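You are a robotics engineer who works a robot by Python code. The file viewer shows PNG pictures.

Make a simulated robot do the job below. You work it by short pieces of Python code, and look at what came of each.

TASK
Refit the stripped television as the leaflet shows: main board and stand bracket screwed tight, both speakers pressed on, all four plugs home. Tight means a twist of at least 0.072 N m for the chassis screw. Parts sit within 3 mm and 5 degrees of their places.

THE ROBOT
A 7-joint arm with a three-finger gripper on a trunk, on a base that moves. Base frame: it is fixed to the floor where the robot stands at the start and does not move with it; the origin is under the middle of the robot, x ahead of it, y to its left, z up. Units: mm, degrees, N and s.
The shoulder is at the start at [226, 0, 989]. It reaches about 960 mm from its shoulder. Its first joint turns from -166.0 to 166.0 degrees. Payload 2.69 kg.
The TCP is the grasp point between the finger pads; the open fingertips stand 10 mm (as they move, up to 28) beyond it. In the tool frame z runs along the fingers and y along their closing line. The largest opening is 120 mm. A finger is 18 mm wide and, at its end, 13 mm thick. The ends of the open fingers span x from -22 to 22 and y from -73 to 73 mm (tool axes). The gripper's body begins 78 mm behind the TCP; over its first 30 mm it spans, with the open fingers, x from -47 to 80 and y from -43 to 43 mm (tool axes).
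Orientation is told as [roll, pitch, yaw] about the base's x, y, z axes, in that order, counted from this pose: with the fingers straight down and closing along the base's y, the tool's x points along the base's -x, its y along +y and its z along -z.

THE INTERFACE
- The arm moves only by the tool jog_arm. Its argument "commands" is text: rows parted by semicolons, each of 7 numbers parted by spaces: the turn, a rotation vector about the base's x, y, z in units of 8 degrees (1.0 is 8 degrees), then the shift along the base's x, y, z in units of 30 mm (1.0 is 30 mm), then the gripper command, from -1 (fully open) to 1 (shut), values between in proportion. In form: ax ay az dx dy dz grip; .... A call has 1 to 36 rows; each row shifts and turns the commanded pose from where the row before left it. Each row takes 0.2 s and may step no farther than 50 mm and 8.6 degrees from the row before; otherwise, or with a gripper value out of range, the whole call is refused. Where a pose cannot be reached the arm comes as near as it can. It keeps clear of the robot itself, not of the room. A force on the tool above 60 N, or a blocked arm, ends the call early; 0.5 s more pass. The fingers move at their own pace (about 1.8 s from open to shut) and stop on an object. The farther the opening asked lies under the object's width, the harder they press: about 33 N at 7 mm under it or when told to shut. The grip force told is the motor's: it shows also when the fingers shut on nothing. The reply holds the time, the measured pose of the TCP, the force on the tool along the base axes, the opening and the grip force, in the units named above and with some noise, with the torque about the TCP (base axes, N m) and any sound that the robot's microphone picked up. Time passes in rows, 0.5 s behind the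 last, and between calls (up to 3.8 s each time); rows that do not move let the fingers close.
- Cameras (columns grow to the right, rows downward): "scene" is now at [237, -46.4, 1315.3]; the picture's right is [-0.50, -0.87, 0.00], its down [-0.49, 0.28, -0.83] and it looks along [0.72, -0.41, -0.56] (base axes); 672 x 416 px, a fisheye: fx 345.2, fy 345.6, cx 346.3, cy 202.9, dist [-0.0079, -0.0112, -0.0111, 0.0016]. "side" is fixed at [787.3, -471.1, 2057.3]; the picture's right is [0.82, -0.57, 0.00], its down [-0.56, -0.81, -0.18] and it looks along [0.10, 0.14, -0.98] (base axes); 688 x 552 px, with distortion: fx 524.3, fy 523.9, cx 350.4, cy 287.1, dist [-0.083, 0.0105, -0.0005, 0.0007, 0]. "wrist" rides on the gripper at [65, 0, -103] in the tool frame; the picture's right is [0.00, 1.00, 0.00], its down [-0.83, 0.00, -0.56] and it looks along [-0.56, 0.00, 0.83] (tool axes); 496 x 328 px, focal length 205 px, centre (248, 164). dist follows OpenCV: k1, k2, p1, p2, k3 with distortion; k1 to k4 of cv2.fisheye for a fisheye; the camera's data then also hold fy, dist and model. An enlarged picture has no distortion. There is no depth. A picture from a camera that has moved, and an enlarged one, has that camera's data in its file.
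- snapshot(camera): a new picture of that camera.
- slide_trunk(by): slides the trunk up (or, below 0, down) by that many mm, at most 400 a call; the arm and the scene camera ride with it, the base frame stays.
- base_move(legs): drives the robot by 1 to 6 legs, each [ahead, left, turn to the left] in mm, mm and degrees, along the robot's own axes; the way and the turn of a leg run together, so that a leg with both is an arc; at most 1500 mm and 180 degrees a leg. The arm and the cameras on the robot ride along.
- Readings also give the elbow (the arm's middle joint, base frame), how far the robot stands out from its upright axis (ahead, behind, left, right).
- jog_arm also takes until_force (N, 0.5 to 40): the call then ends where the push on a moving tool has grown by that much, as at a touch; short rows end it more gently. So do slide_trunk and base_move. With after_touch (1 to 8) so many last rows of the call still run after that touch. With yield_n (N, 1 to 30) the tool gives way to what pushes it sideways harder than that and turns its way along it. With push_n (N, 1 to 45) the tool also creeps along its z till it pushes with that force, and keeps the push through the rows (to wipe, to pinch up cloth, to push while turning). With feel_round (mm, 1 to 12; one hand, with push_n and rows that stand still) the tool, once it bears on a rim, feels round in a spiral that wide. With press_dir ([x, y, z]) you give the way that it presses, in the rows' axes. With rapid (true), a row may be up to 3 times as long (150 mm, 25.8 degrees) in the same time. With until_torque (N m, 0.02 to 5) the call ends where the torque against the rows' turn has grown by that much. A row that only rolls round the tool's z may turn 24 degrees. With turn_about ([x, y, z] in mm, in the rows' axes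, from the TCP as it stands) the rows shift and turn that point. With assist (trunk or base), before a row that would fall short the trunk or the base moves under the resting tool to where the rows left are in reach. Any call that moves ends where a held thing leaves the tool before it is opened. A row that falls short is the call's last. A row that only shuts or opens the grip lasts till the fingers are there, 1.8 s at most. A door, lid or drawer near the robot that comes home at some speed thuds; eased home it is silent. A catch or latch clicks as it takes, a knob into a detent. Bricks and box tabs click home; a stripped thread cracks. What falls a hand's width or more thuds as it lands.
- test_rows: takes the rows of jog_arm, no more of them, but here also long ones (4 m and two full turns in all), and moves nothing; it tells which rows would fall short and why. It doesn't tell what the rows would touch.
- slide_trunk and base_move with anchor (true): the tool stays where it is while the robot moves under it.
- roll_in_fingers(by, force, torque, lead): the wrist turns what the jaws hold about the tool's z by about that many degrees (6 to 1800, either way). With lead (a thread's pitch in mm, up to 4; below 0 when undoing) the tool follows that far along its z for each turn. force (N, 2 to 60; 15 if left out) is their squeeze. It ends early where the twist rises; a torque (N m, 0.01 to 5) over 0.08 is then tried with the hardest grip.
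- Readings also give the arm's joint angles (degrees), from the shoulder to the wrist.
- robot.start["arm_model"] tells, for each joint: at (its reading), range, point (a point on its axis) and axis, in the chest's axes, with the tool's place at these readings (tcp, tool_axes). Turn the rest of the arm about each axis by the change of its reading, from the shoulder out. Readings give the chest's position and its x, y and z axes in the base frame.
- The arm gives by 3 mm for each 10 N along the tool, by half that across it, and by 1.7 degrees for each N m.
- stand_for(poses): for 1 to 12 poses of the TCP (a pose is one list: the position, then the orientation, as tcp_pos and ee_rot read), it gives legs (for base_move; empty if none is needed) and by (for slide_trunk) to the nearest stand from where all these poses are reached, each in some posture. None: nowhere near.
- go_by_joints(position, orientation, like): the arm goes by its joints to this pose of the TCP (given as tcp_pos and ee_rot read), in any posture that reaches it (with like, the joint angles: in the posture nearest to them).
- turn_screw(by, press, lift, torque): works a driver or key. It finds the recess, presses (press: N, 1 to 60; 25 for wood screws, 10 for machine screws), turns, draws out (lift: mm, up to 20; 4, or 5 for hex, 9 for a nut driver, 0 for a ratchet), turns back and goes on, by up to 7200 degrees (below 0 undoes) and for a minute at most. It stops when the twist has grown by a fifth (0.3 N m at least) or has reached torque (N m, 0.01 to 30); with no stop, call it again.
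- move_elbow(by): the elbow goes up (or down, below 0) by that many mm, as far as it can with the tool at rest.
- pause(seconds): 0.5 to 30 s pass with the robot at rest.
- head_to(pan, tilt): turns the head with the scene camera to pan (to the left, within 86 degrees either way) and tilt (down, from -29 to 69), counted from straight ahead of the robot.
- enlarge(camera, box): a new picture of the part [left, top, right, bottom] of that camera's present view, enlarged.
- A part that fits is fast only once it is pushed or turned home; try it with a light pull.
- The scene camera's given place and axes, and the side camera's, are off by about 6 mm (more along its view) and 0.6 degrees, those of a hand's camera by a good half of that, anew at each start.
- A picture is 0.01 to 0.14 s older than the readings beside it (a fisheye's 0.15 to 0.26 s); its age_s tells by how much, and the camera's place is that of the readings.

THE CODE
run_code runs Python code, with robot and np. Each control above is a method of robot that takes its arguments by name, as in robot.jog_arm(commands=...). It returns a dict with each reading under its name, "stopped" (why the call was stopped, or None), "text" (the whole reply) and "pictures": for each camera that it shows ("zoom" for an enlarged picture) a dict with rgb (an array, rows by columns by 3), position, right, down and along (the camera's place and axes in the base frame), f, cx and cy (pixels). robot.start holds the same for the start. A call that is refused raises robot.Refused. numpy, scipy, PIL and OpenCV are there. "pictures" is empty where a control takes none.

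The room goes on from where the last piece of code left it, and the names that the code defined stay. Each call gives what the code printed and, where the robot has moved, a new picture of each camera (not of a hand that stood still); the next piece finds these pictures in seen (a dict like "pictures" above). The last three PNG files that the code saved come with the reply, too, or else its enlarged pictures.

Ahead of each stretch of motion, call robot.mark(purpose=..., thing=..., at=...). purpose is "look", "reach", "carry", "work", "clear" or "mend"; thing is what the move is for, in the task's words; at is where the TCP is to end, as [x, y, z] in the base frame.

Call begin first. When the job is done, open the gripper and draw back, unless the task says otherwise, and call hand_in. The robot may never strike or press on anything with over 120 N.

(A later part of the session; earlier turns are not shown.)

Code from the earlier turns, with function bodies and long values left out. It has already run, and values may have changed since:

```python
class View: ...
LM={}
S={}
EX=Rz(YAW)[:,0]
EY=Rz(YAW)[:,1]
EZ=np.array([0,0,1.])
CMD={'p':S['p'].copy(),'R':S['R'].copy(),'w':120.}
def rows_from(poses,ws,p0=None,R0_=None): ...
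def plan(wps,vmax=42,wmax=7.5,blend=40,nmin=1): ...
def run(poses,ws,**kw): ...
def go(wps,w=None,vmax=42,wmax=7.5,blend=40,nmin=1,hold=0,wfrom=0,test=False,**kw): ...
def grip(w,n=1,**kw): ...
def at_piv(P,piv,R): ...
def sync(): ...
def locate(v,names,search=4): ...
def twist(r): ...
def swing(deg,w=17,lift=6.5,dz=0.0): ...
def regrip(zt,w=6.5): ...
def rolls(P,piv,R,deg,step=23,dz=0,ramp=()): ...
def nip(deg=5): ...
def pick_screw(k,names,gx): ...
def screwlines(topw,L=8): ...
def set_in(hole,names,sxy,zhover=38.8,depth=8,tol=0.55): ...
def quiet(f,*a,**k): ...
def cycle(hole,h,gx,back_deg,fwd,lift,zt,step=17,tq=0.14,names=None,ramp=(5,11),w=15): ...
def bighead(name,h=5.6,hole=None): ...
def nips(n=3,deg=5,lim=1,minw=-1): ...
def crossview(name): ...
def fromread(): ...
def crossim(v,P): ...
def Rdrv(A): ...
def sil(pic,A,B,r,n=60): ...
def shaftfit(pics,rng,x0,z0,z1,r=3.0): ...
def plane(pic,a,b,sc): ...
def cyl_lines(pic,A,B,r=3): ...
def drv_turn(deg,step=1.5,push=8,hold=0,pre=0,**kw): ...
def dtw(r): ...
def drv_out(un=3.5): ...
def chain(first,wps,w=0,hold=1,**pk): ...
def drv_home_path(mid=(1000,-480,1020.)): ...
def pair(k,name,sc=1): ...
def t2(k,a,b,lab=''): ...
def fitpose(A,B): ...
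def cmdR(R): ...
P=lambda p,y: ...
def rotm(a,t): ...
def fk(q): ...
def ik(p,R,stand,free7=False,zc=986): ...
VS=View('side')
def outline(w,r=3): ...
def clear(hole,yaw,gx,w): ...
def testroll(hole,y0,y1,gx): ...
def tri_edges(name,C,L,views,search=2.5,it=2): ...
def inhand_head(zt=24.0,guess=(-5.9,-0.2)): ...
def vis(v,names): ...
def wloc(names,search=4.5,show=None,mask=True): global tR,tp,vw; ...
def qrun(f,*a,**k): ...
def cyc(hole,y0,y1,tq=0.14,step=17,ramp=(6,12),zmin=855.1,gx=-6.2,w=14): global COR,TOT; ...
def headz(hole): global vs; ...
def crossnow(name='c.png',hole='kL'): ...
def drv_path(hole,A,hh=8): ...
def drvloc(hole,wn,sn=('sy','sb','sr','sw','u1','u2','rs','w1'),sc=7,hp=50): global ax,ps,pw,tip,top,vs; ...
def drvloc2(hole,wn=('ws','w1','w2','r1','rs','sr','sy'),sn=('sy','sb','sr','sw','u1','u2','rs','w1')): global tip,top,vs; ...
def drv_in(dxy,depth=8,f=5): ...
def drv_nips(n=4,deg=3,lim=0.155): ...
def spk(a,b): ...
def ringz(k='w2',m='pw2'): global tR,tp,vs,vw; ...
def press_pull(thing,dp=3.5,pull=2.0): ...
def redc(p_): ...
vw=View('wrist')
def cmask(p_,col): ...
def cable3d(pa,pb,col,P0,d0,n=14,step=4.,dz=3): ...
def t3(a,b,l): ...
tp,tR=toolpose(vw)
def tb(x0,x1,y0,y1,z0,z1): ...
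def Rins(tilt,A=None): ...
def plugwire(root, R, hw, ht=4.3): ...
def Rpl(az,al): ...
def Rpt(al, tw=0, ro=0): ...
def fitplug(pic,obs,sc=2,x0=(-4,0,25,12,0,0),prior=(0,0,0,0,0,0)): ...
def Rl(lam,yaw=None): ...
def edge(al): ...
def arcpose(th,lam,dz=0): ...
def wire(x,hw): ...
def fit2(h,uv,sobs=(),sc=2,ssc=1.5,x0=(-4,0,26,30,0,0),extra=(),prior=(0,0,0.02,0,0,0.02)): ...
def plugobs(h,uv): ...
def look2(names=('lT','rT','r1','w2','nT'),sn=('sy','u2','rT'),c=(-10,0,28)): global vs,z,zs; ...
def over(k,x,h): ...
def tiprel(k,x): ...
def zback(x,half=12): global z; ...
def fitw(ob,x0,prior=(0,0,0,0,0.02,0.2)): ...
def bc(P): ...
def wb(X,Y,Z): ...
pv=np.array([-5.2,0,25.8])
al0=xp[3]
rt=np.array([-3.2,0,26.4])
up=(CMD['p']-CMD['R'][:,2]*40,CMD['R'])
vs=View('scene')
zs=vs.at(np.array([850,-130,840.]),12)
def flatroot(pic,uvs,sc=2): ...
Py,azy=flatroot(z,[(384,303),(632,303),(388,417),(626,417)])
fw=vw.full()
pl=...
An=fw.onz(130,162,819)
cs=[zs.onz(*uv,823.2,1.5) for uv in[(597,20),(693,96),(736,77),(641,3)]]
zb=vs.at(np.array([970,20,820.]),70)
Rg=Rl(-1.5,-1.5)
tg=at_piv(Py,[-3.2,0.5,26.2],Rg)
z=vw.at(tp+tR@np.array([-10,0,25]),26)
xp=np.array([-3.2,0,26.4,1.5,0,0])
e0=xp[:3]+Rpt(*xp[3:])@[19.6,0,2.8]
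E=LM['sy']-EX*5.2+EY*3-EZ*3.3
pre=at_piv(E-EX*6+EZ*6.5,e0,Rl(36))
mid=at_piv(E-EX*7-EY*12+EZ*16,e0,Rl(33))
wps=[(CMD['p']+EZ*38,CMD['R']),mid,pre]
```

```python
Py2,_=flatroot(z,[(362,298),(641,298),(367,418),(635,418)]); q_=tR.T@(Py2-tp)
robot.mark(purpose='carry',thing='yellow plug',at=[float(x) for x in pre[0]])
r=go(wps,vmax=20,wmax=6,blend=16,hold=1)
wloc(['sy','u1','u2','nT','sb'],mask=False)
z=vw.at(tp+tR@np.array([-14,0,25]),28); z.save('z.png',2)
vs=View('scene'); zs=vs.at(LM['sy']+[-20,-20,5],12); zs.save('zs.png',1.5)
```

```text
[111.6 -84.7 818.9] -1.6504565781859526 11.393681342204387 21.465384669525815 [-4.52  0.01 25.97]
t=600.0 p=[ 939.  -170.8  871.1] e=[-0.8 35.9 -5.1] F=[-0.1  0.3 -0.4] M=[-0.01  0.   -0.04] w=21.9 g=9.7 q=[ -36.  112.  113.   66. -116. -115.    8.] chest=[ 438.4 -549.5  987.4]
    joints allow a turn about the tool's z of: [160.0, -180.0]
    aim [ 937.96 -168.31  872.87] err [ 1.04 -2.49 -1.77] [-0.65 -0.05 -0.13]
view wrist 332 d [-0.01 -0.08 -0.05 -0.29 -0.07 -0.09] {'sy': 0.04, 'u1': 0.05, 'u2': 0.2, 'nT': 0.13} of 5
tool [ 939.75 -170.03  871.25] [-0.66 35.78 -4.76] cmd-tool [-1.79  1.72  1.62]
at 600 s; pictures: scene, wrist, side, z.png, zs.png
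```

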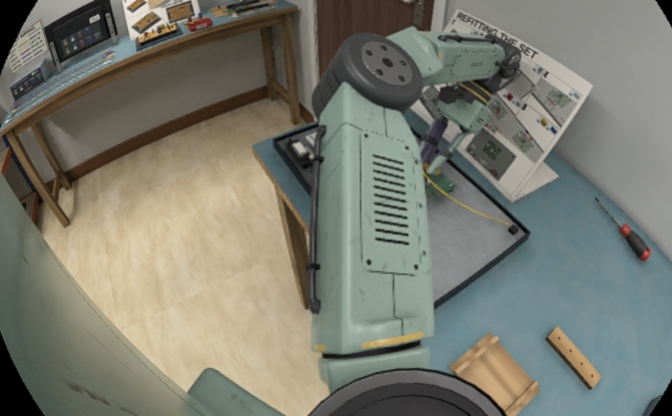

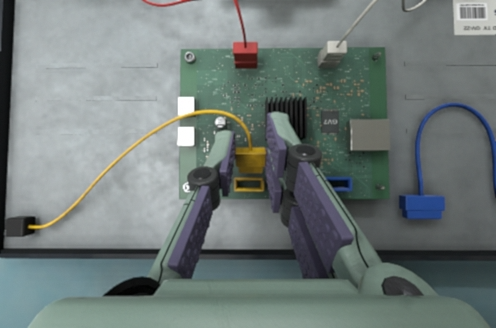

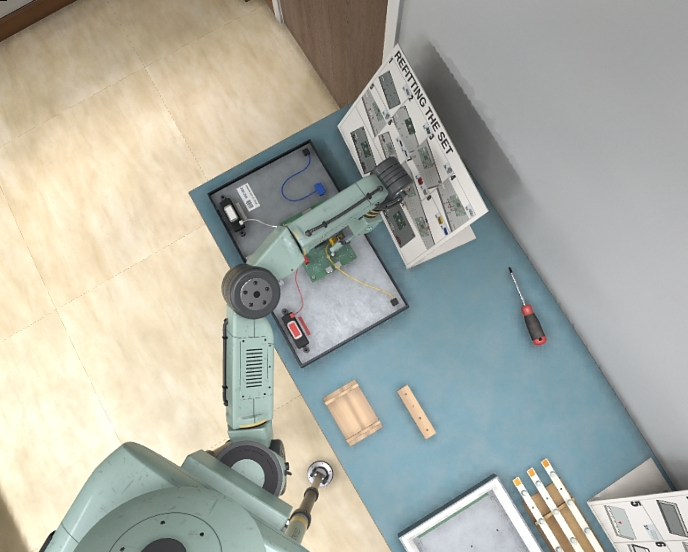

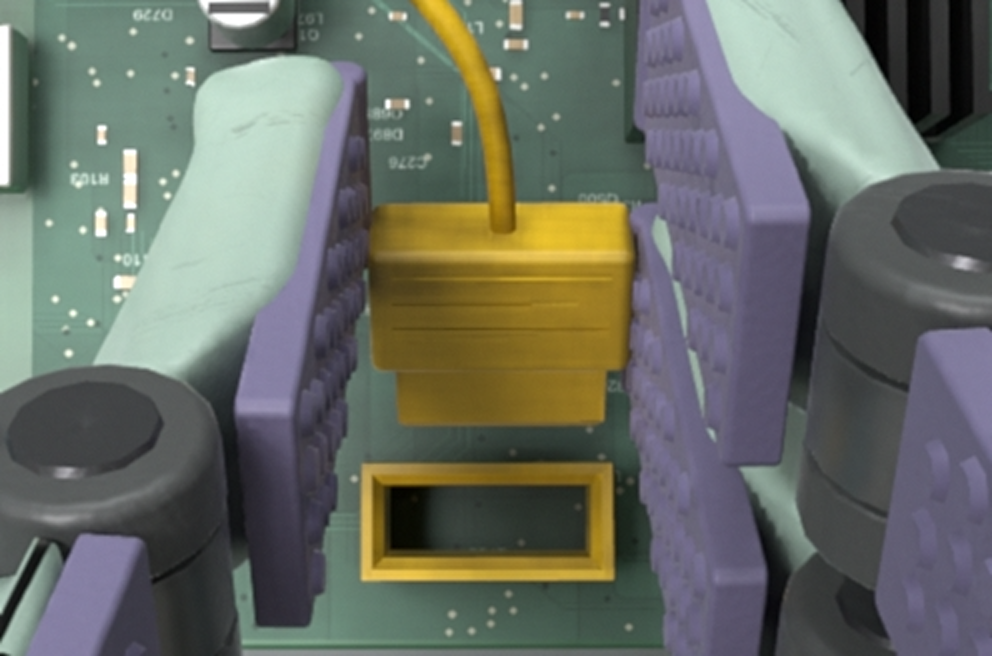

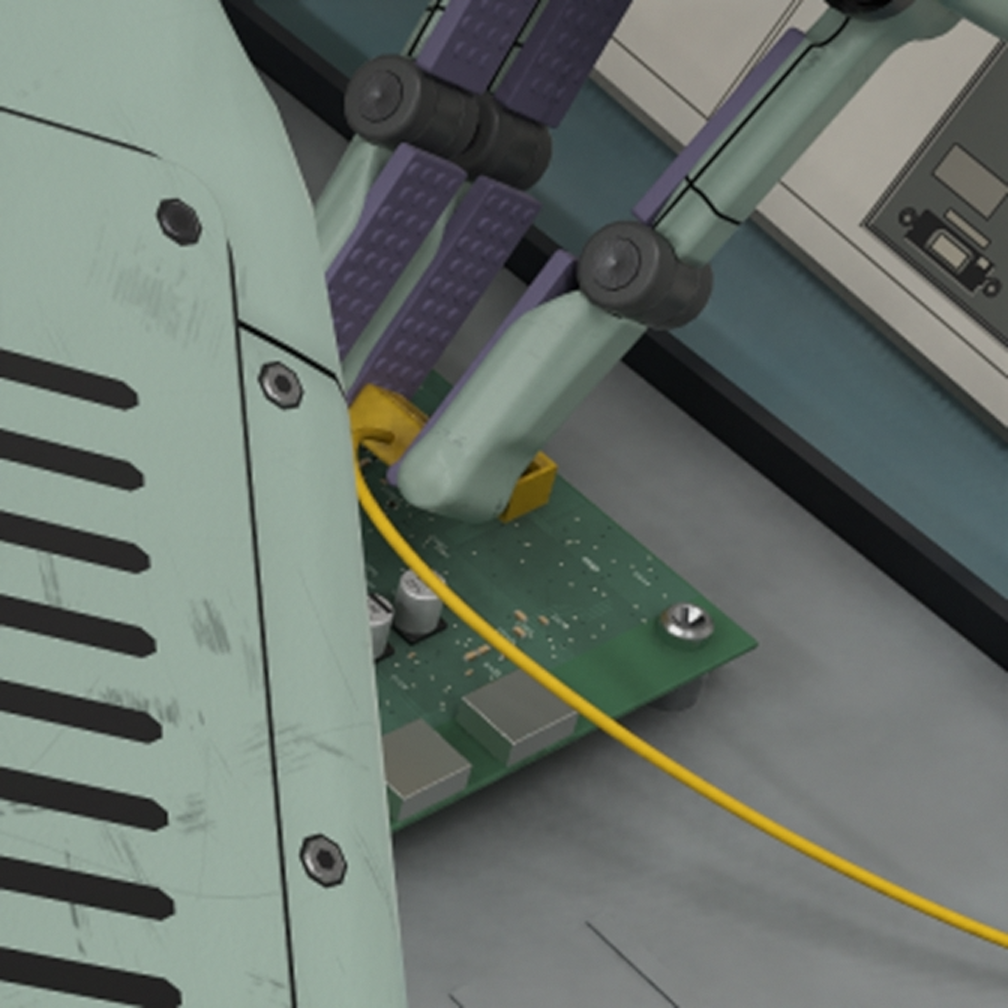

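```python
x2=fit2(10.9,[(369,255),(634,254),(372,204),(630,203),(373,371),(629,371),None,None],x0=(-4.5,0,26,1.5,0,0),prior=(0,0,1,0.1,0,0.1))
zbl=vw.at(wb(116,146.5,823),28); zbl.save('a.png',2); vwb=vw
def pivot(k,x,pv_,lam0,lam1,thing):
    global xp,pv,e0,al0,E
    xp=np.array(x,float); pv=np.array(pv_,float)
    e0=xp[:3]+Rpt(*xp[3:])@[19.5,0,2.8]; al0=xp[3]; print('edge now',bc(tp+tR@e0),bc(LM[k]))
    E=LM[k]-EX*5.2+EY*2.7-EZ*3.3
    sync(); CMD['R']=tR.copy()
    a0=arcpose(al0+lam0,lam0)
    poses=[(a0[0]-EX*3.2+EZ*2.5,a0[1]),(a0[0]-EX*2.5+EZ*0.2,a0[1]),(a0[0]+EX*0.5,a0[1])]
    n=12
    for i in range(1,n+1):
        u=i/n; q=arcpose(al0+lam0+(92-al0-lam0)*u,lam0+(lam1-lam0)*min(1,2*u),dz=-1.6*u); poses.append((q[0]+EX*min(1.5,0.5+0.5*i),q[1]))
    pe,Re=poses[-1]
    poses+=[(pe,Re),(pe-EX*3+EZ*0.7,Re),(pe-EX*3.3+EZ*4.5,Re),(pe-EX*2+EZ*8,Re)]
    robot.mark(purpose='work',thing=thing+', turn it nose down against its socket',at=[float(x) for x in poses[-1][0]])
    t=robot.test_rows(commands=rows_from(poses,[CMD['w']]*len(poses)))['text']; print(t)
    if 'every row' in t: return run(poses,[CMD['w']]*len(poses),until_force=12)
r=pivot('sy',x2,[-5.9,0,25],36,34.5,'yellow plug')
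wloc(['u1','u2','nT','pF'],mask=False)
zback(np.array([-3.8,0,25]),14)
```

```text
plug root [-4.62  0.06 26.08] al,tw,ro [ 1.57 -0.04 -0.22] rms 0.24 edge [ 945.93 -170.75  837.65]
edge now [ 92.    3.5 837.8] [ 99.9   2.3 836.7]
every row is in reach
t=604.2 p=[ 954.  -170.3  882.9] e=[ 0.1 34.5 -4.5] F=[-0.1 -0.5 -1. ] M=[-0.05 -0.02  0.01] w=21.9 g=9.6 q=[ -34.  113.  114.   63. -116. -116.    9.] chest=[ 438.3 -549.5  987.2]
    joints allow a turn about the tool's z of: [160.0, -190.0]
    aim [ 955.95 -170.09  882.07] err [-1.95 -0.21  0.83] [ 0.08 -0.01 -0.06]
view wrist 334 d [-0.02 -0.08 -0.14  0.66 -0.41 -0.39] {'u1': 0.13, 'u2': 0.22, 'nT': 0.1} of 4
tool [ 954.99 -169.63  882.71] [ 0.41 34.49 -4.27] cmd-tool [ 0.96 -0.46 -0.64]
at 604 s; pictures: scene, wrist, side, a.png, z.png
```

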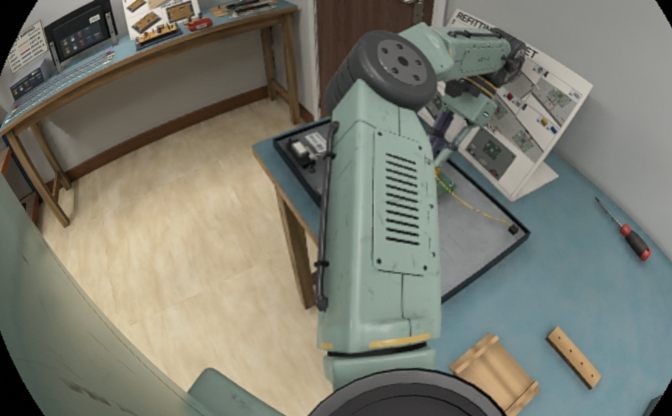

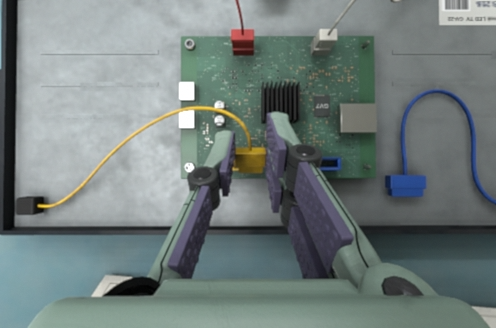

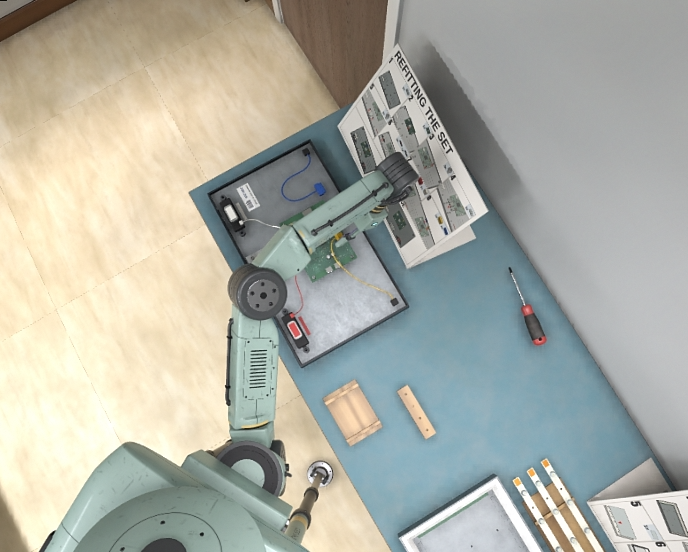

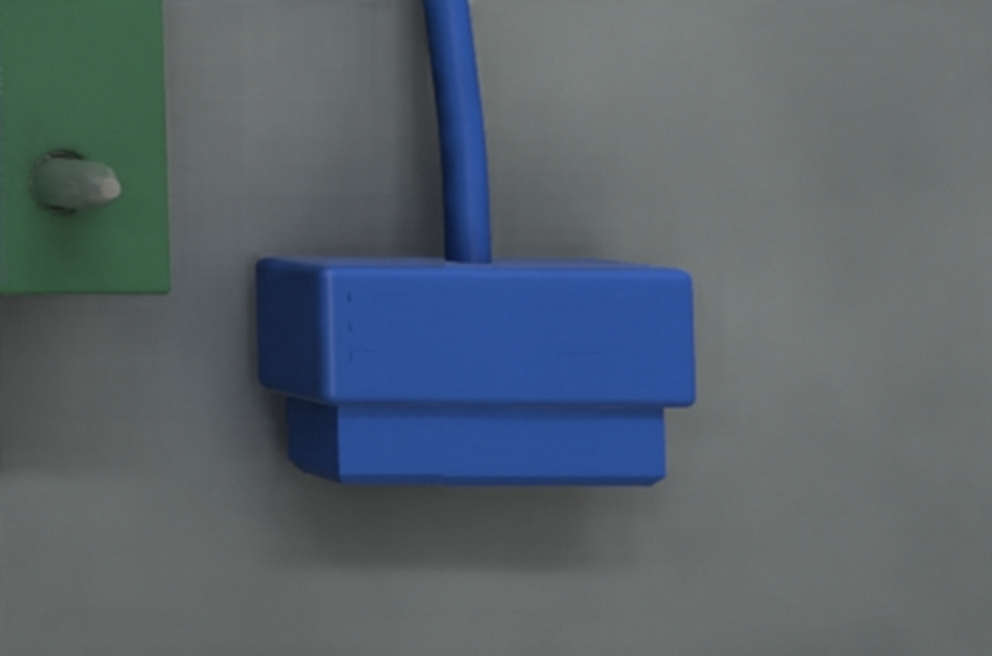

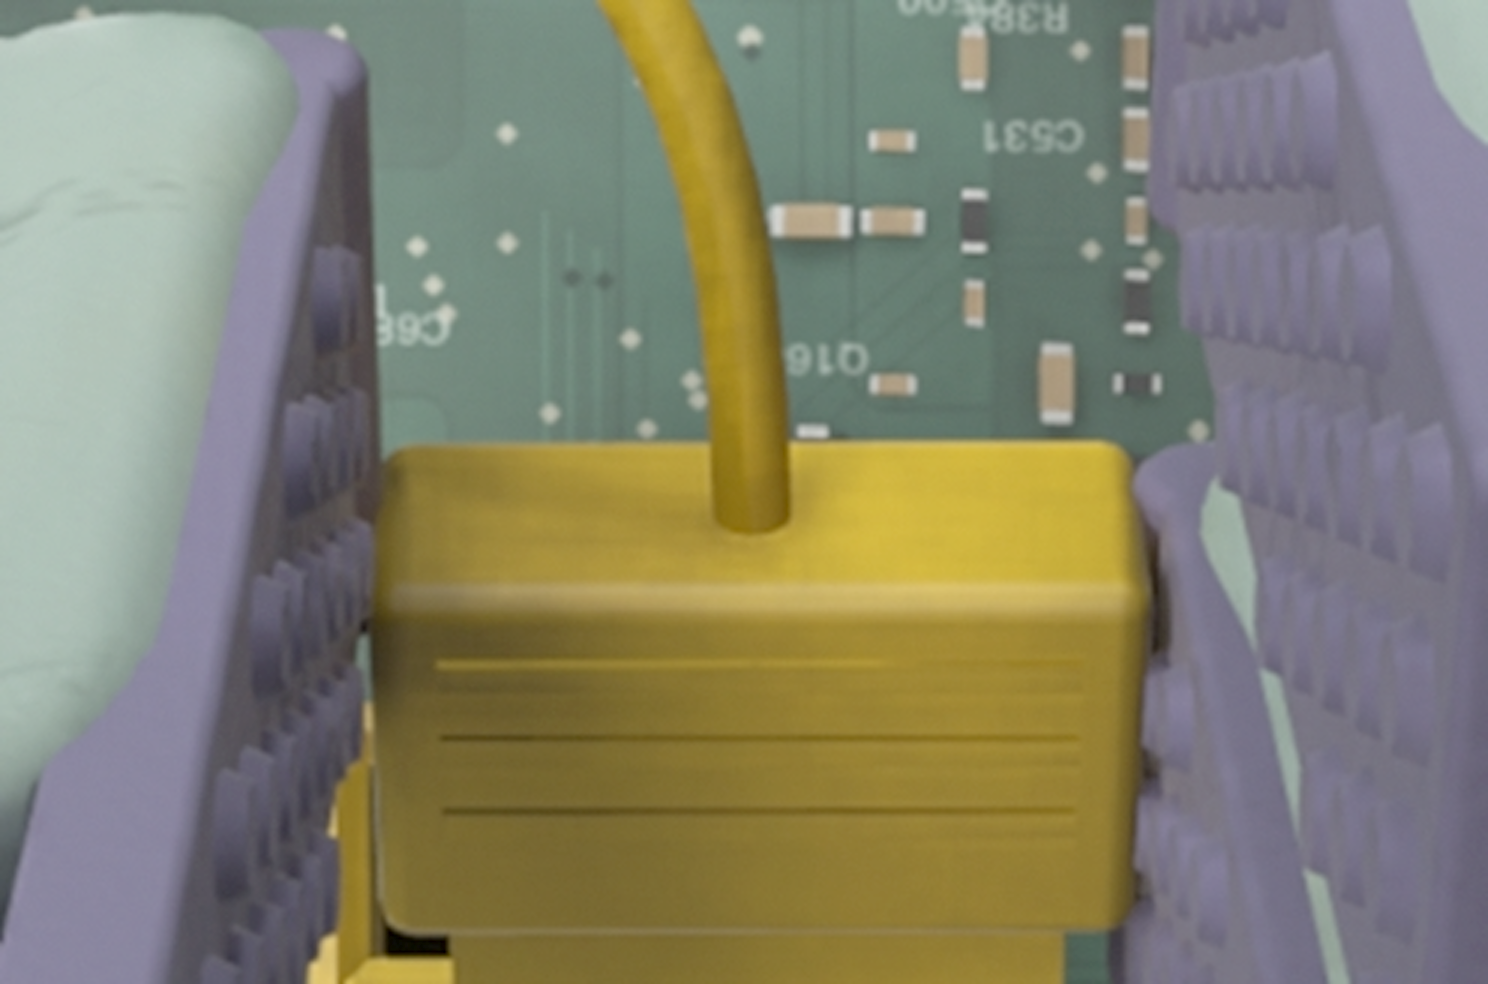

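```python
x2=fit2(10.9,[(371,598),(1152,598),(385,444),(1132,438),(384,933),(1134,931),None,None],sc=3,x0=(-4.5,0,26,1.5,0,0),prior=(0,0,1,0,0,0.1))
xp=x2.copy(); e0=xp[:3]+Rpt(*xp[3:])@[19.5,0,2.8]; al0=xp[3]; print(bc(tp+tR@e0))
sync(); CMD['R']=tR.copy()
E=LM['sy']-EX*5.2+EY*2.7-EZ*3.6
a0=arcpose(al0+37,37)
robot.mark(purpose='mend',thing='yellow plug, back to the socket wall',at=[float(x) for x in a0[0]])
r=go([(a0[0]-EX*2.5+EZ*12,a0[1]),(a0[0]-EX*2+EZ*0.8,a0[1])],blend=4,nmin=6,hold=1)
wloc(['sy','u1','u2','nT'],mask=False); print('edge',bc(tp+tR@e0))
z=vw.at(tp+tR@np.array([-14,0,25]),28); z.save('z.png',2)
```

```text
plug root [-4.67  0.08 26.07] al,tw,ro [ 3.22  0.03 -0.  ] rms 0.21 edge [ 961.74 -169.89  848.72]
[107.7   5.6 848.9]
t=605.7 p=[ 941.7 -169.2  868.7] e=[-0.3 37.1 -4.8] F=[0.  0.1 0. ] M=[-0.03  0.    0.02] w=21.9 g=9.3 q=[ -33.  114.  118.   64. -118. -114.    9.] chest=[ 438.3 -549.5  987.2]
    joints allow a turn about the tool's z of: [160.0, -190.0]
    aim [ 941.5  -168.96  868.01] err [ 0.2  -0.24  0.69] [-0.23  0.12 -0.12]
view wrist 335 d [-0.02 -0.13 -0.13  1.02  0.21  0.77] {'sy': 0.07, 'u1': 0.01, 'u2': 0.19, 'nT': 0.13} of 4
tool [ 942.47 -169.34  869.38] [-0.13 36.9  -4.54] cmd-tool [-0.96  0.38 -1.37]
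edge [ 93.8   4.7 835.3]
at 606 s; pictures: scene, wrist, side, z.png
```

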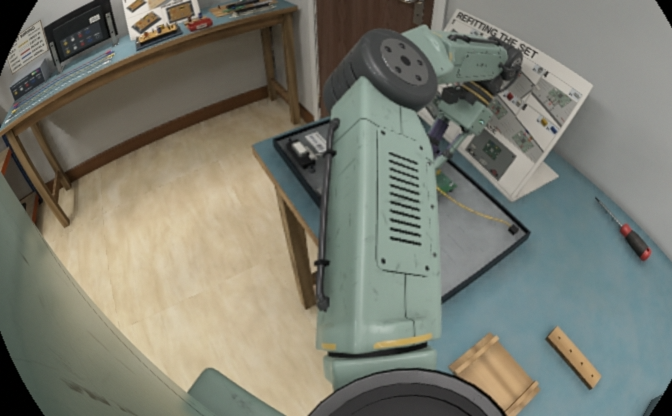

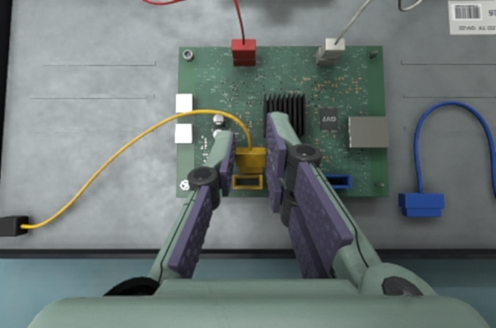

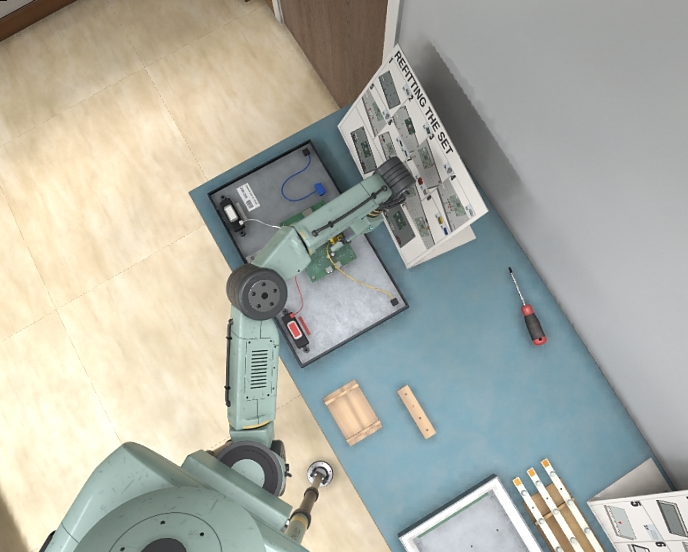

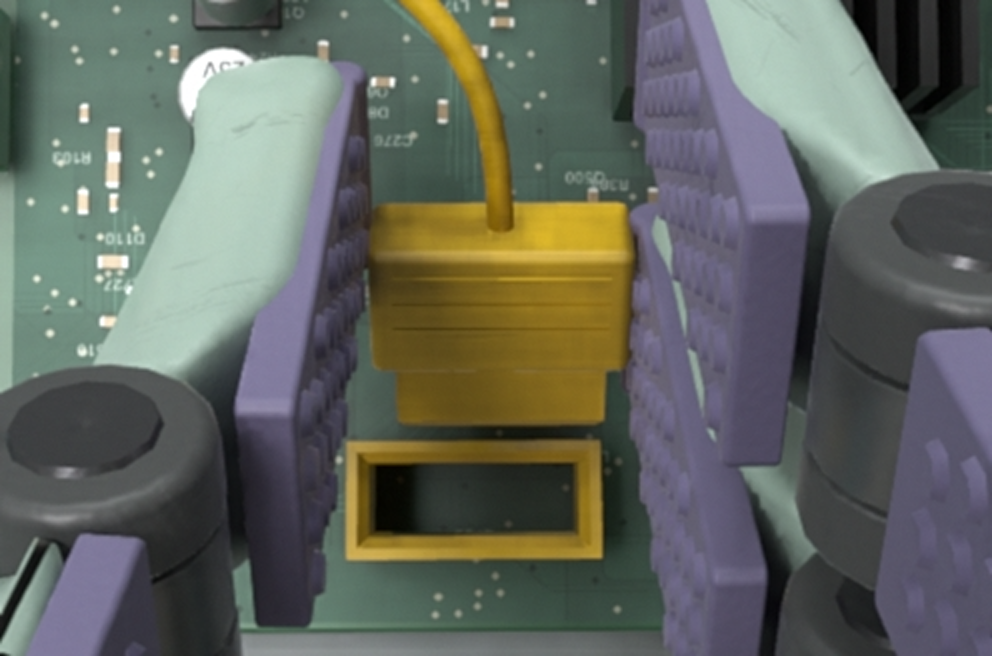

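```python
xp=np.array([-4.62,0.06,26.08,1.6,0,-0.2]); pv=np.array([-5.9,0,25.])
e0=xp[:3]+Rpt(*xp[3:])@[19.3,0,2.8]; al0=xp[3]; print('edge',bc(tp+tR@e0))
sync(); CMD['R']=tR.copy()
E=LM['sy']-EX*5.2+EY*2.7-EZ*3.7
def half1(lam0,lam1):
    a0=arcpose(al0+lam0,lam0)
    poses=[(a0[0]-EX*1.2,a0[1]),(a0[0]+EX*0.8,a0[1]),(a0[0]+EX*2.6,a0[1])]
    return poses+[(lambda q:(q[0]+EX*2.8,q[1]))(arcpose(al0+lam0+4.2*i,lam0+(lam1-lam0)*i/5,dz=-0.15*i)) for i in range(1,6)]
poses=half1(37,36)
robot.mark(purpose='work',thing='yellow plug, turn it nose down against its socket',at=[float(x) for x in arcpose(90,35)[0]])
r=run(poses,[CMD['w']]*len(poses),until_force=11.5)
wloc(['u1','u2','nT'],mask=False)
z=vw.at(tp+tR@np.array([-12,0,26]),26); z.save('z.png',2)
```

```text
edge [ 93.8   4.7 835.9]
t=607.6 p=[ 946.3 -168.7  870.5] e=[-0.1 37.1 -4.5] F=[-6.4  0.8  0.5] M=[0.07 0.18 0.01] w=21.9 g=10.0 q=[ -32.  113.  118.   63. -118. -115.   10.] chest=[ 438.1 -549.4  987.3]
    joints allow a turn about the tool's z of: [160.0, -190.0]
    aim [ 950.35 -169.64  870.69] err [-4.05  0.94 -0.19] [0.01 1.1  0.06]
view wrist 336 d [-0.01 -0.06 -0.12  0.15 -0.3  -0.72] {'u1': 0.07, 'u2': 0.14, 'nT': 0.07} of 3
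tool [ 947.4  -168.61  869.01] [ 0.18 37.06 -4.37] cmd-tool [ 2.95 -1.03  1.67]
at 608 s; pictures: scene, wrist, side, z.png
```

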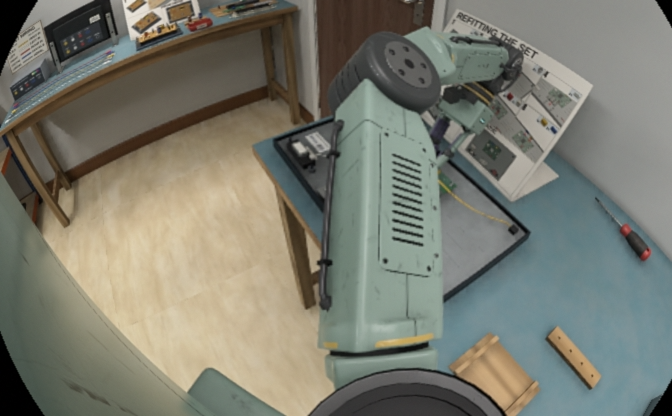

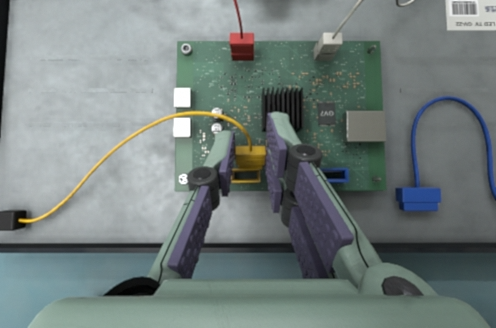

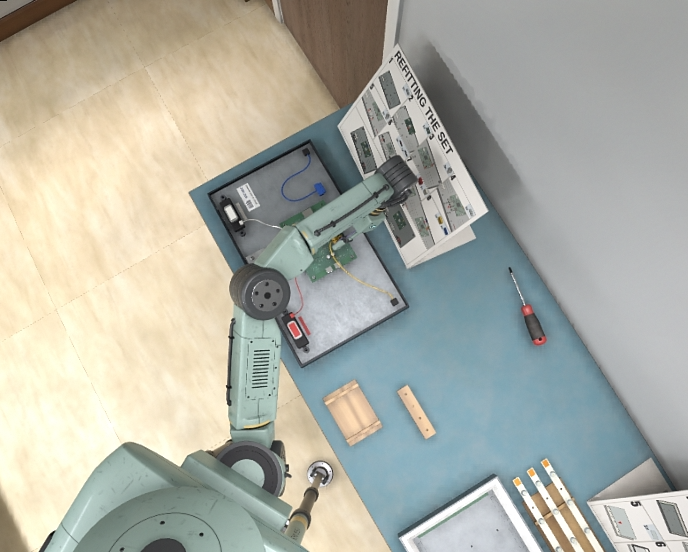

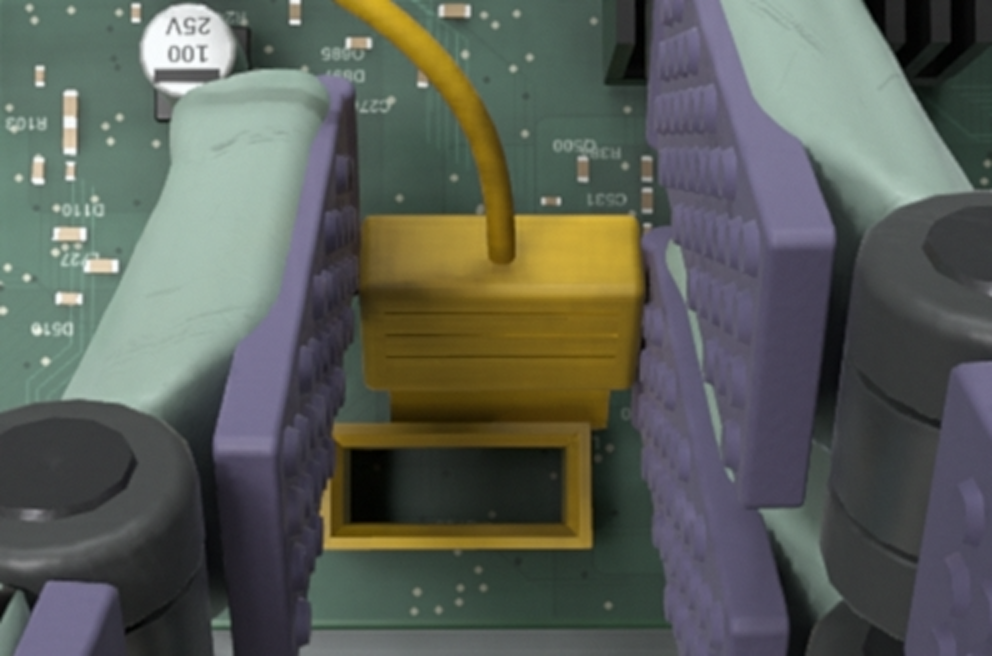

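```python
x2=fit2(10.9,[(360,291),(644,290),(363,215),(640,214),(366,390),(635,389),None,None],x0=(-4.5,0,26,20,0,0),prior=(0,0,0.3,0,0,0.1))
def half2(x,lam0,lam1,the=85):
    global xp,e0,al0,E
    xp=np.array(x,float); e0=xp[:3]+Rpt(*xp[3:])@[19.3,0,2.8]; al0=xp[3]; E=CMD['p']+CMD['R']@e0; ze=(tp+tR@e0)[2]; print('edge z',ze)
    dzt=np.clip(831.8-ze,-2,1)
    ths=np.linspace(al0+lam0,the,7)[1:]
    poses=[arcpose(t,lam0+(lam1-lam0)*(i+1)/6,dz=dzt*(i+1)/6) for i,t in enumerate(ths)]
    pe,Re=poses[-1]
    return poses+[(pe,Re),(pe-EX*3.5+EZ*0.7,Re),(pe-EX*3.8+EZ*4.5,Re),(pe-EX*2.5+EZ*8,Re)]
poses=half2(x2,36,35,84.5)
print([np.round(p[0]-CMD['p'],1) for p in poses])
r=run(poses,[CMD['w']]*len(poses))
wloc(['u1','u2','nT','c2'],mask=False)
zback(np.array([-3.8,0,25]),14)
```

```text
plug root [-4.7   0.07 26.43] al,tw,ro [16.64  0.12  0.06] rms 0.2 edge [ 949.49 -168.65  830.75]
edge z 831.194260458443
[array([ 1.3, -0.1,  1.2]), array([ 2.7, -0.2,  2.3]), array([ 4.1, -0.3,  3.2]), array([ 5.6, -0.4,  4. ]), array([ 7.2, -0.6,  4.6]), array([ 8.8, -0.7,  5.1]), array([ 8.8, -0.7,  5.1]), array([ 5.3, -0.4,  5.8]), array([ 5. , -0.4,  9.6]), array([ 6.3, -0.5, 13.1])]
t=610.0 p=[ 954.8 -171.   885.1] e=[-0.1 35.2 -4.7] F=[ 0.3 -0.9 -0.5] M=[ 0.01 -0.01  0.04] w=21.9 g=9.5 q=[ -32.  114.  116.   61. -118. -115.   10.] chest=[ 438.3 -549.5  987.2]
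    joints allow a turn about the tool's z of: [160.0, -190.0]
    aim [ 956.69 -170.14  883.74] err [-1.89 -0.86  1.36] [-0.07  0.21 -0.14]
view wrist 337 d [ 0.01 -0.06 -0.06  0.61  0.18 -0.35] {'u1': 0.09, 'u2': 0.15, 'nT': 0.07} of 4
tool [ 956.17 -169.3   882.7 ] [ 0.2  35.07 -4.38] cmd-tool [ 0.51 -0.84  1.04]
at 610 s; pictures: scene, wrist, side, z.png
```

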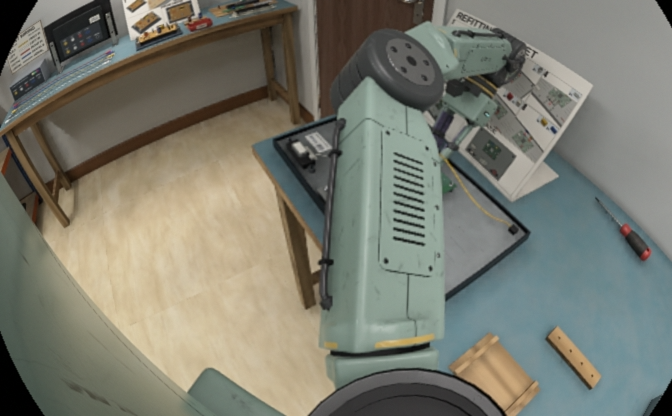

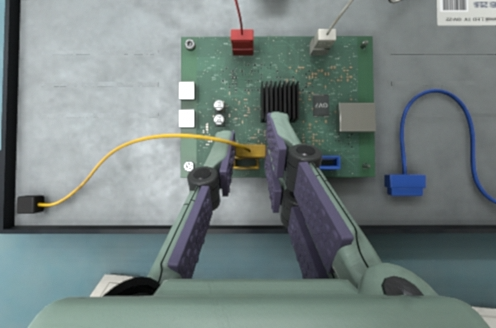

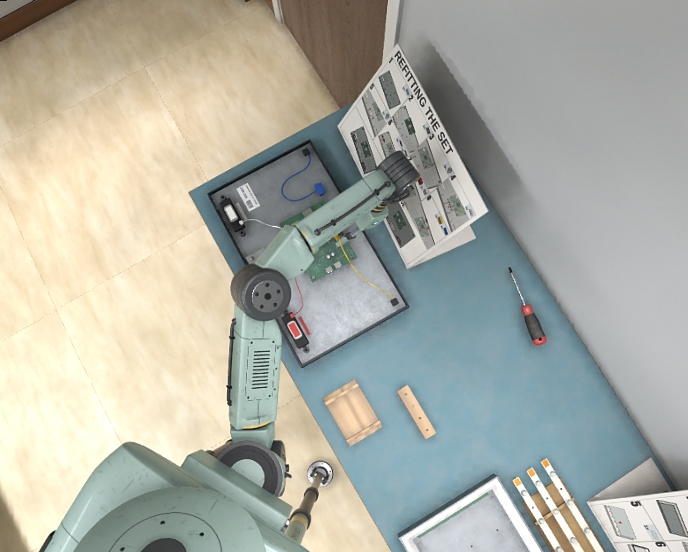

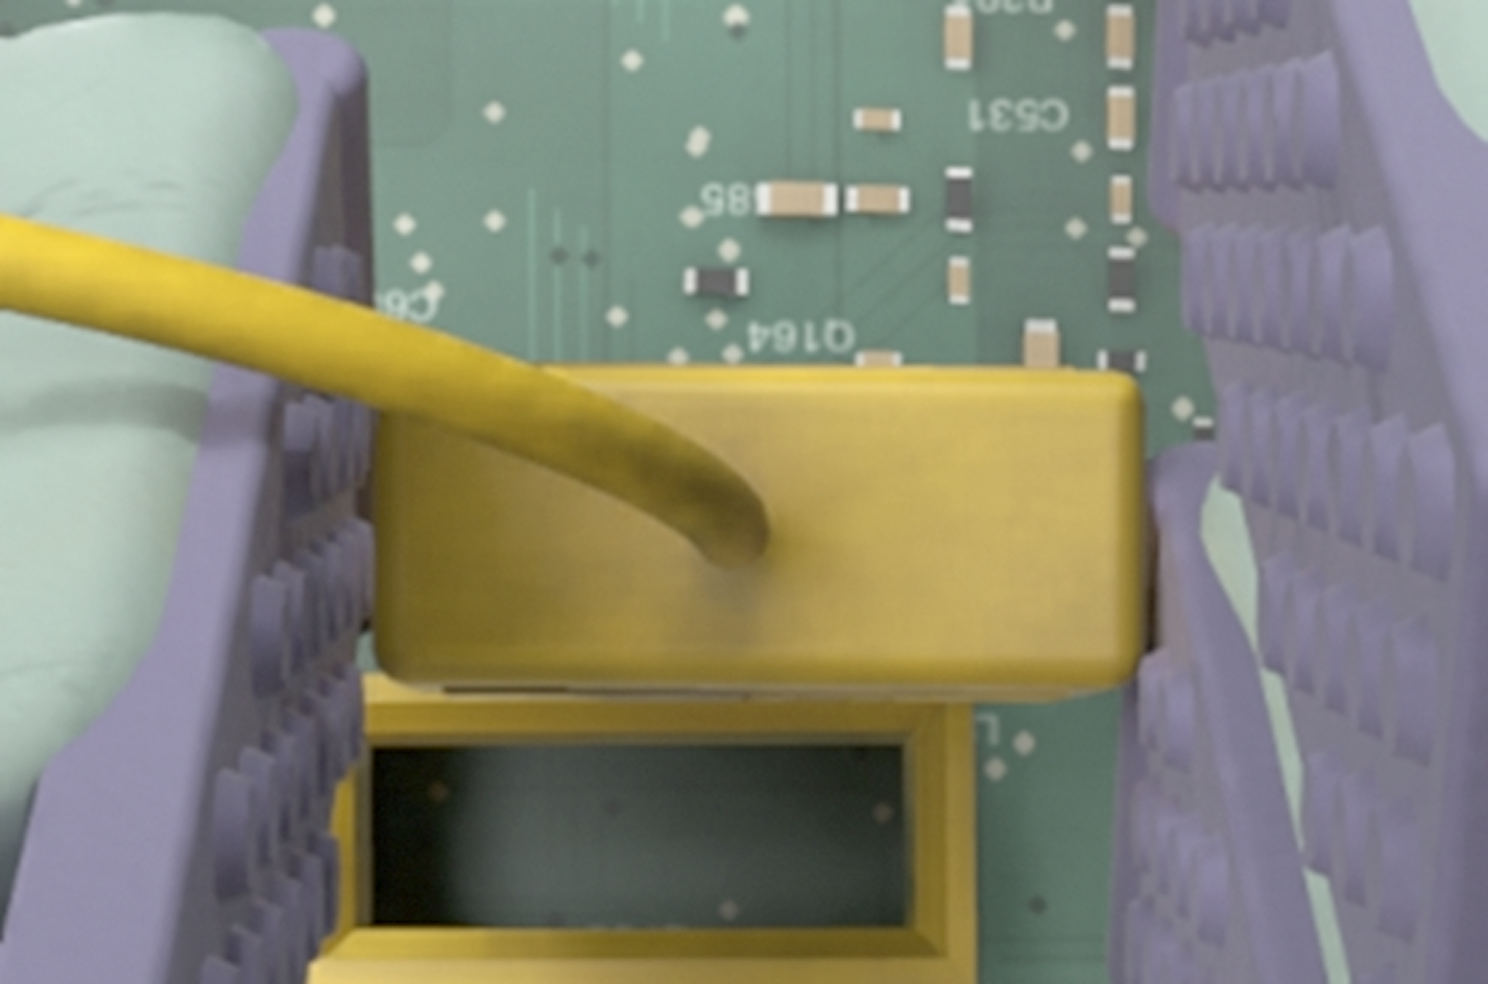

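```python
ex=[((.75,-11,4.5),(373,681)),((.75,11,4.5),(1145,688)),((.75,-11,-4.5),(375,364)),((.75,11,-4.5),(1146,370)),((11.25,-10.25,4.5),(428,692)),((11.25,10.25,4.5),(1088,698))]
xp=fit2(11,[],[],sc=3,extra=ex*4,x0=(-3.8,0,25,57,0,0)); tiprel('sy',xp)
off=z.onz(977,960,836.73,3)-LM['sy']; off2=z.onz(947,959,836.73,3)-LM['sy']; off3=z.onz(945,703,836.73,3)-LM['sy']
cx_=(off2@EX+off3@EX)/2; cy_=((off@EY-11.18)+(off2@EY-10.22))/2; print('socket seen off by',cx_,cy_)
assert abs(cx_)<0.8 and abs(cy_)<0.8 and abs(xp[3]-56)<5
sync(); CMD['R']=tR.copy(); CMD['p']-=EX*cx_+EY*cy_
robot.mark(purpose='work',thing='yellow plug, into the yellow socket and press home',at=[float(x) for x in over('sy',xp,-8.7)[0]])
poses=plan([over('sy',xp,2.5)],nmin=4)+[over('sy',xp,h) for h in (1.0,-1,-3,-5,-7,-8.5,-10,-11.2,-12.2)]
r=run(poses,[CMD['w']]*len(poses),until_force=11)
wloc(['u1','u2','nT'],mask=False); tiprel('sy',xp); zback(xp,14)
```

```text
plug root [-5.09  0.08 26.2 ] al,tw,ro [56.27  0.26 -0.87] rms 0.09 edge [ 947.87 -168.27  838.27]
tip rel socket [-8.65  3.85  1.62] axis [-1.3  0.7] yaw -0.7
socket seen off by -0.04384428526324857 -0.24976096873841147
t=613.4 p=[ 962.2 -173.5  873.4] e=[-0.6 33.9 -4.5] F=[ 0.5 -0.4 -3. ] M=[ 0.01 -0.04  0.  ] w=21.9 g=9.2 q=[ -32.  113.  116.   61. -118. -114.    9.] chest=[ 438.5 -549.4  987.1]
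    joints allow a turn about the tool's z of: [160.0, -190.0] | stopped in row 13: the force on the tool changed by as much as was asked; the commanded pose now lies on the row's line, as far along as the tool got
    aim [ 963.51 -173.03  869.14] err [-1.31 -0.47  4.26] [ 0.09  0.16 -0.37]
view wrist 338 d [-0.02 -0.04 -0.19  0.27 -0.6   0.28] {'u1': 0.09, 'u2': 0.16, 'nT': 0.07} of 3
tool [ 963.3  -173.81  873.05] [-0.32 33.97 -4.29] cmd-tool [-1.1   0.31  0.35]
tip rel socket [-0.34 -0.49 -8.25] axis [-0.2  0.3] yaw -0.3
at 613 s; pictures: scene, wrist, side, z.png
```

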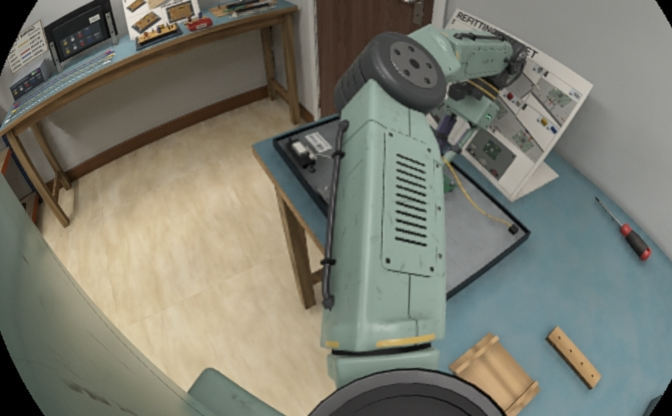

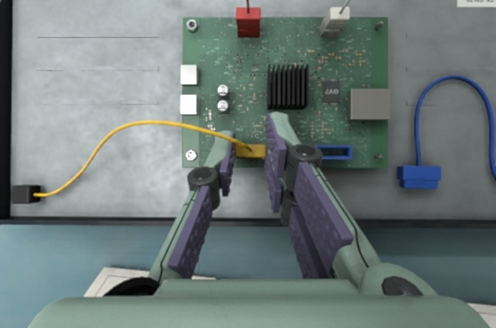

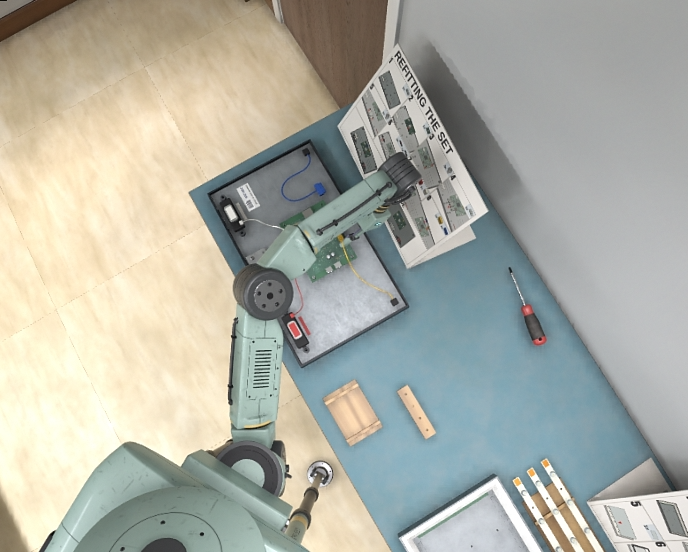

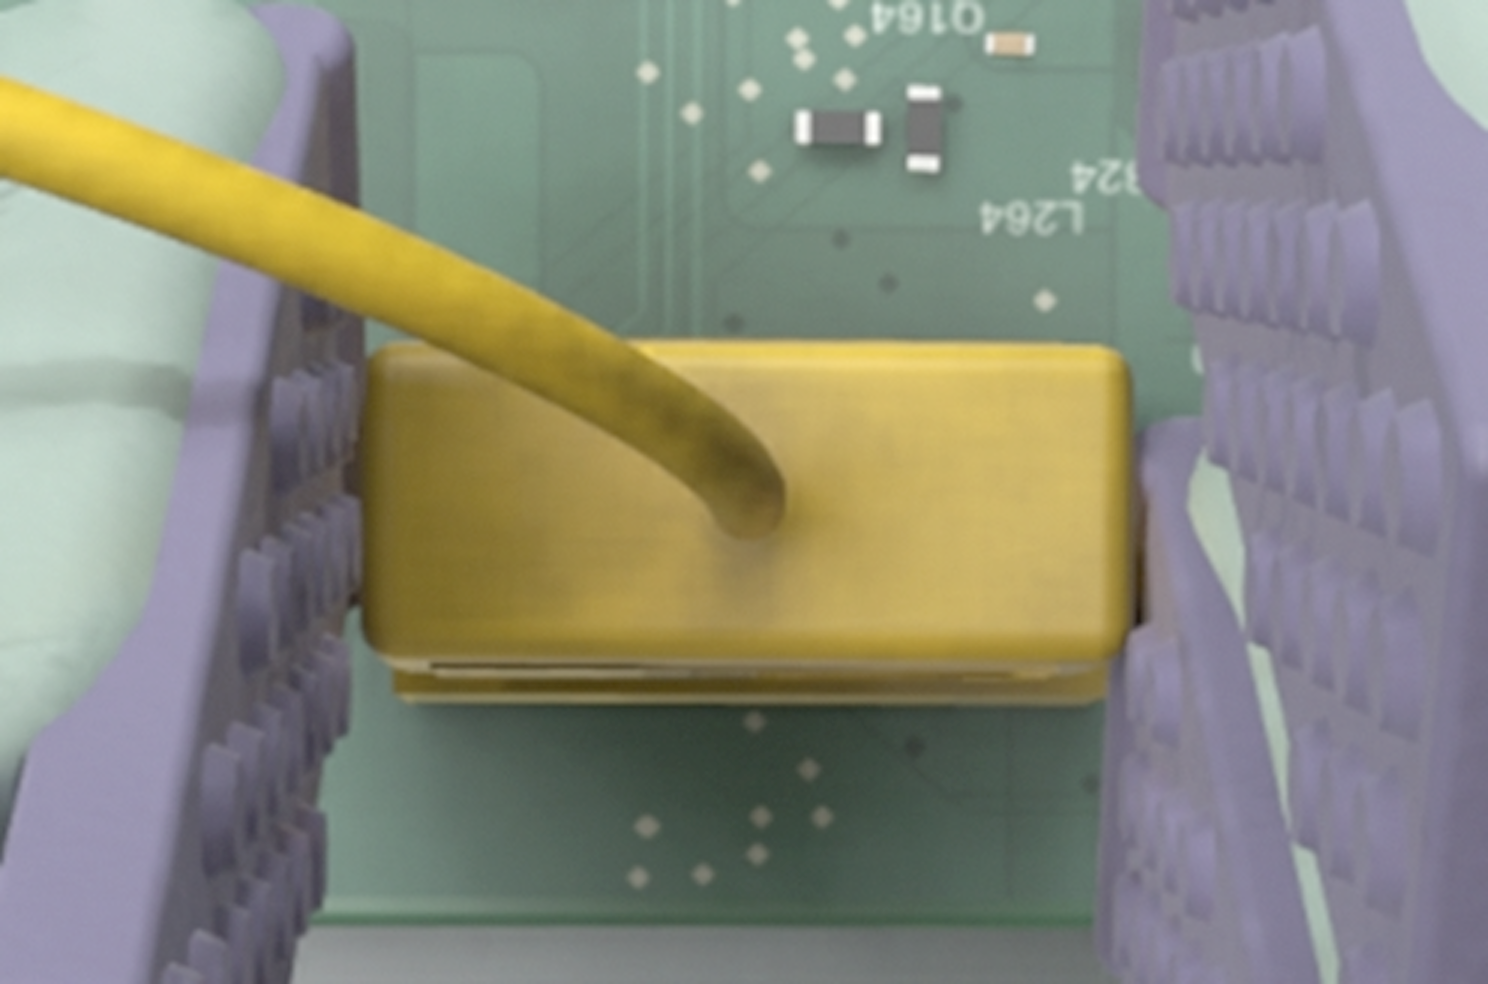

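```python
print(r['text'])
sync(); CMD['R']=tR.copy(); p1=CMD['p'].copy(); R_=CMD['R']
r=run([(p1-EZ*d,R_) for d in(1.2,2.6,4,5,6,7)],[16]*6,until_force=22)
wloc(['u1','u2','nT'],mask=False); tiprel('sy',xp); zback(xp,14)
zz=VS.at(LM['sy'],20); zz.save('a.png',1.5)
```

```text
time: 613.4
tcp_pos: [962.2, -173.5, 873.4]
ee_rot: [-0.6, 33.9, -4.5]
wrist_force: [0.5, -0.4, -3.0]
ft_torque: [0.01, -0.04, 0.0]
gripper_width: 21.9
grasp_force: 9.2
joint angles: [-31.7, 112.7, 116.3, 60.9, -118.2, -113.9, 9.4]
elbow: [740.6, -238.5, 1113.0]
joints allow a turn about the tool's z of: [160.0, -190.0]
trunk travel left (down, up): [-564.0, 49.0]
robot x, y, heading: [325.4, -605.0, 25.4]
stands out: [935.0, 306.0, 306.0, 306.0]
chest position: [438.5, -549.4, 987.1]
chest axes: [[0.9032, 0.4291, -0.0003], [-0.4291, 0.9032, 0.0], [0.0002, 0.0002, 1.0]]
head pan, tilt: [27.9, 48.0]
stopped in row 13: the force on the tool changed by as much as was asked; the commanded pose now lies on the row's line, as far along as the tool got
t=615.0 p=[ 961.8 -173.6  871.9] e=[-0.4 33.9 -4.5] F=[2.1 2.8 8.4] M=[ 0.13  0.   -0.03] w=21.9 g=20.5 q=[ -32.  112.  116.   61. -118. -114.    9.] chest=[ 438.  -549.6  987.4]
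    joints allow a turn about the tool's z of: [160.0, -190.0] | heard: snap
    aim [ 963.3  -173.81  866.05] err [-1.5   0.21  5.85] [-0.07 -0.06 -0.17]
view wrist 339 d [ 0.03 -0.08 -0.15  1.    0.86 -0.97] {'u1': 0.08, 'u2': 0.14, 'nT': 0.07} of 3
tool [ 963.32 -173.58  871.18] [-0.28 33.88 -4.2 ] cmd-tool [-0.02 -0.23 -5.14]
tip rel socket [ -0.26  -0.24 -10.13] axis [-0.1  0.3] yaw -0.3
at 615 s; pictures: scene, wrist, side, z.png, a.png
```

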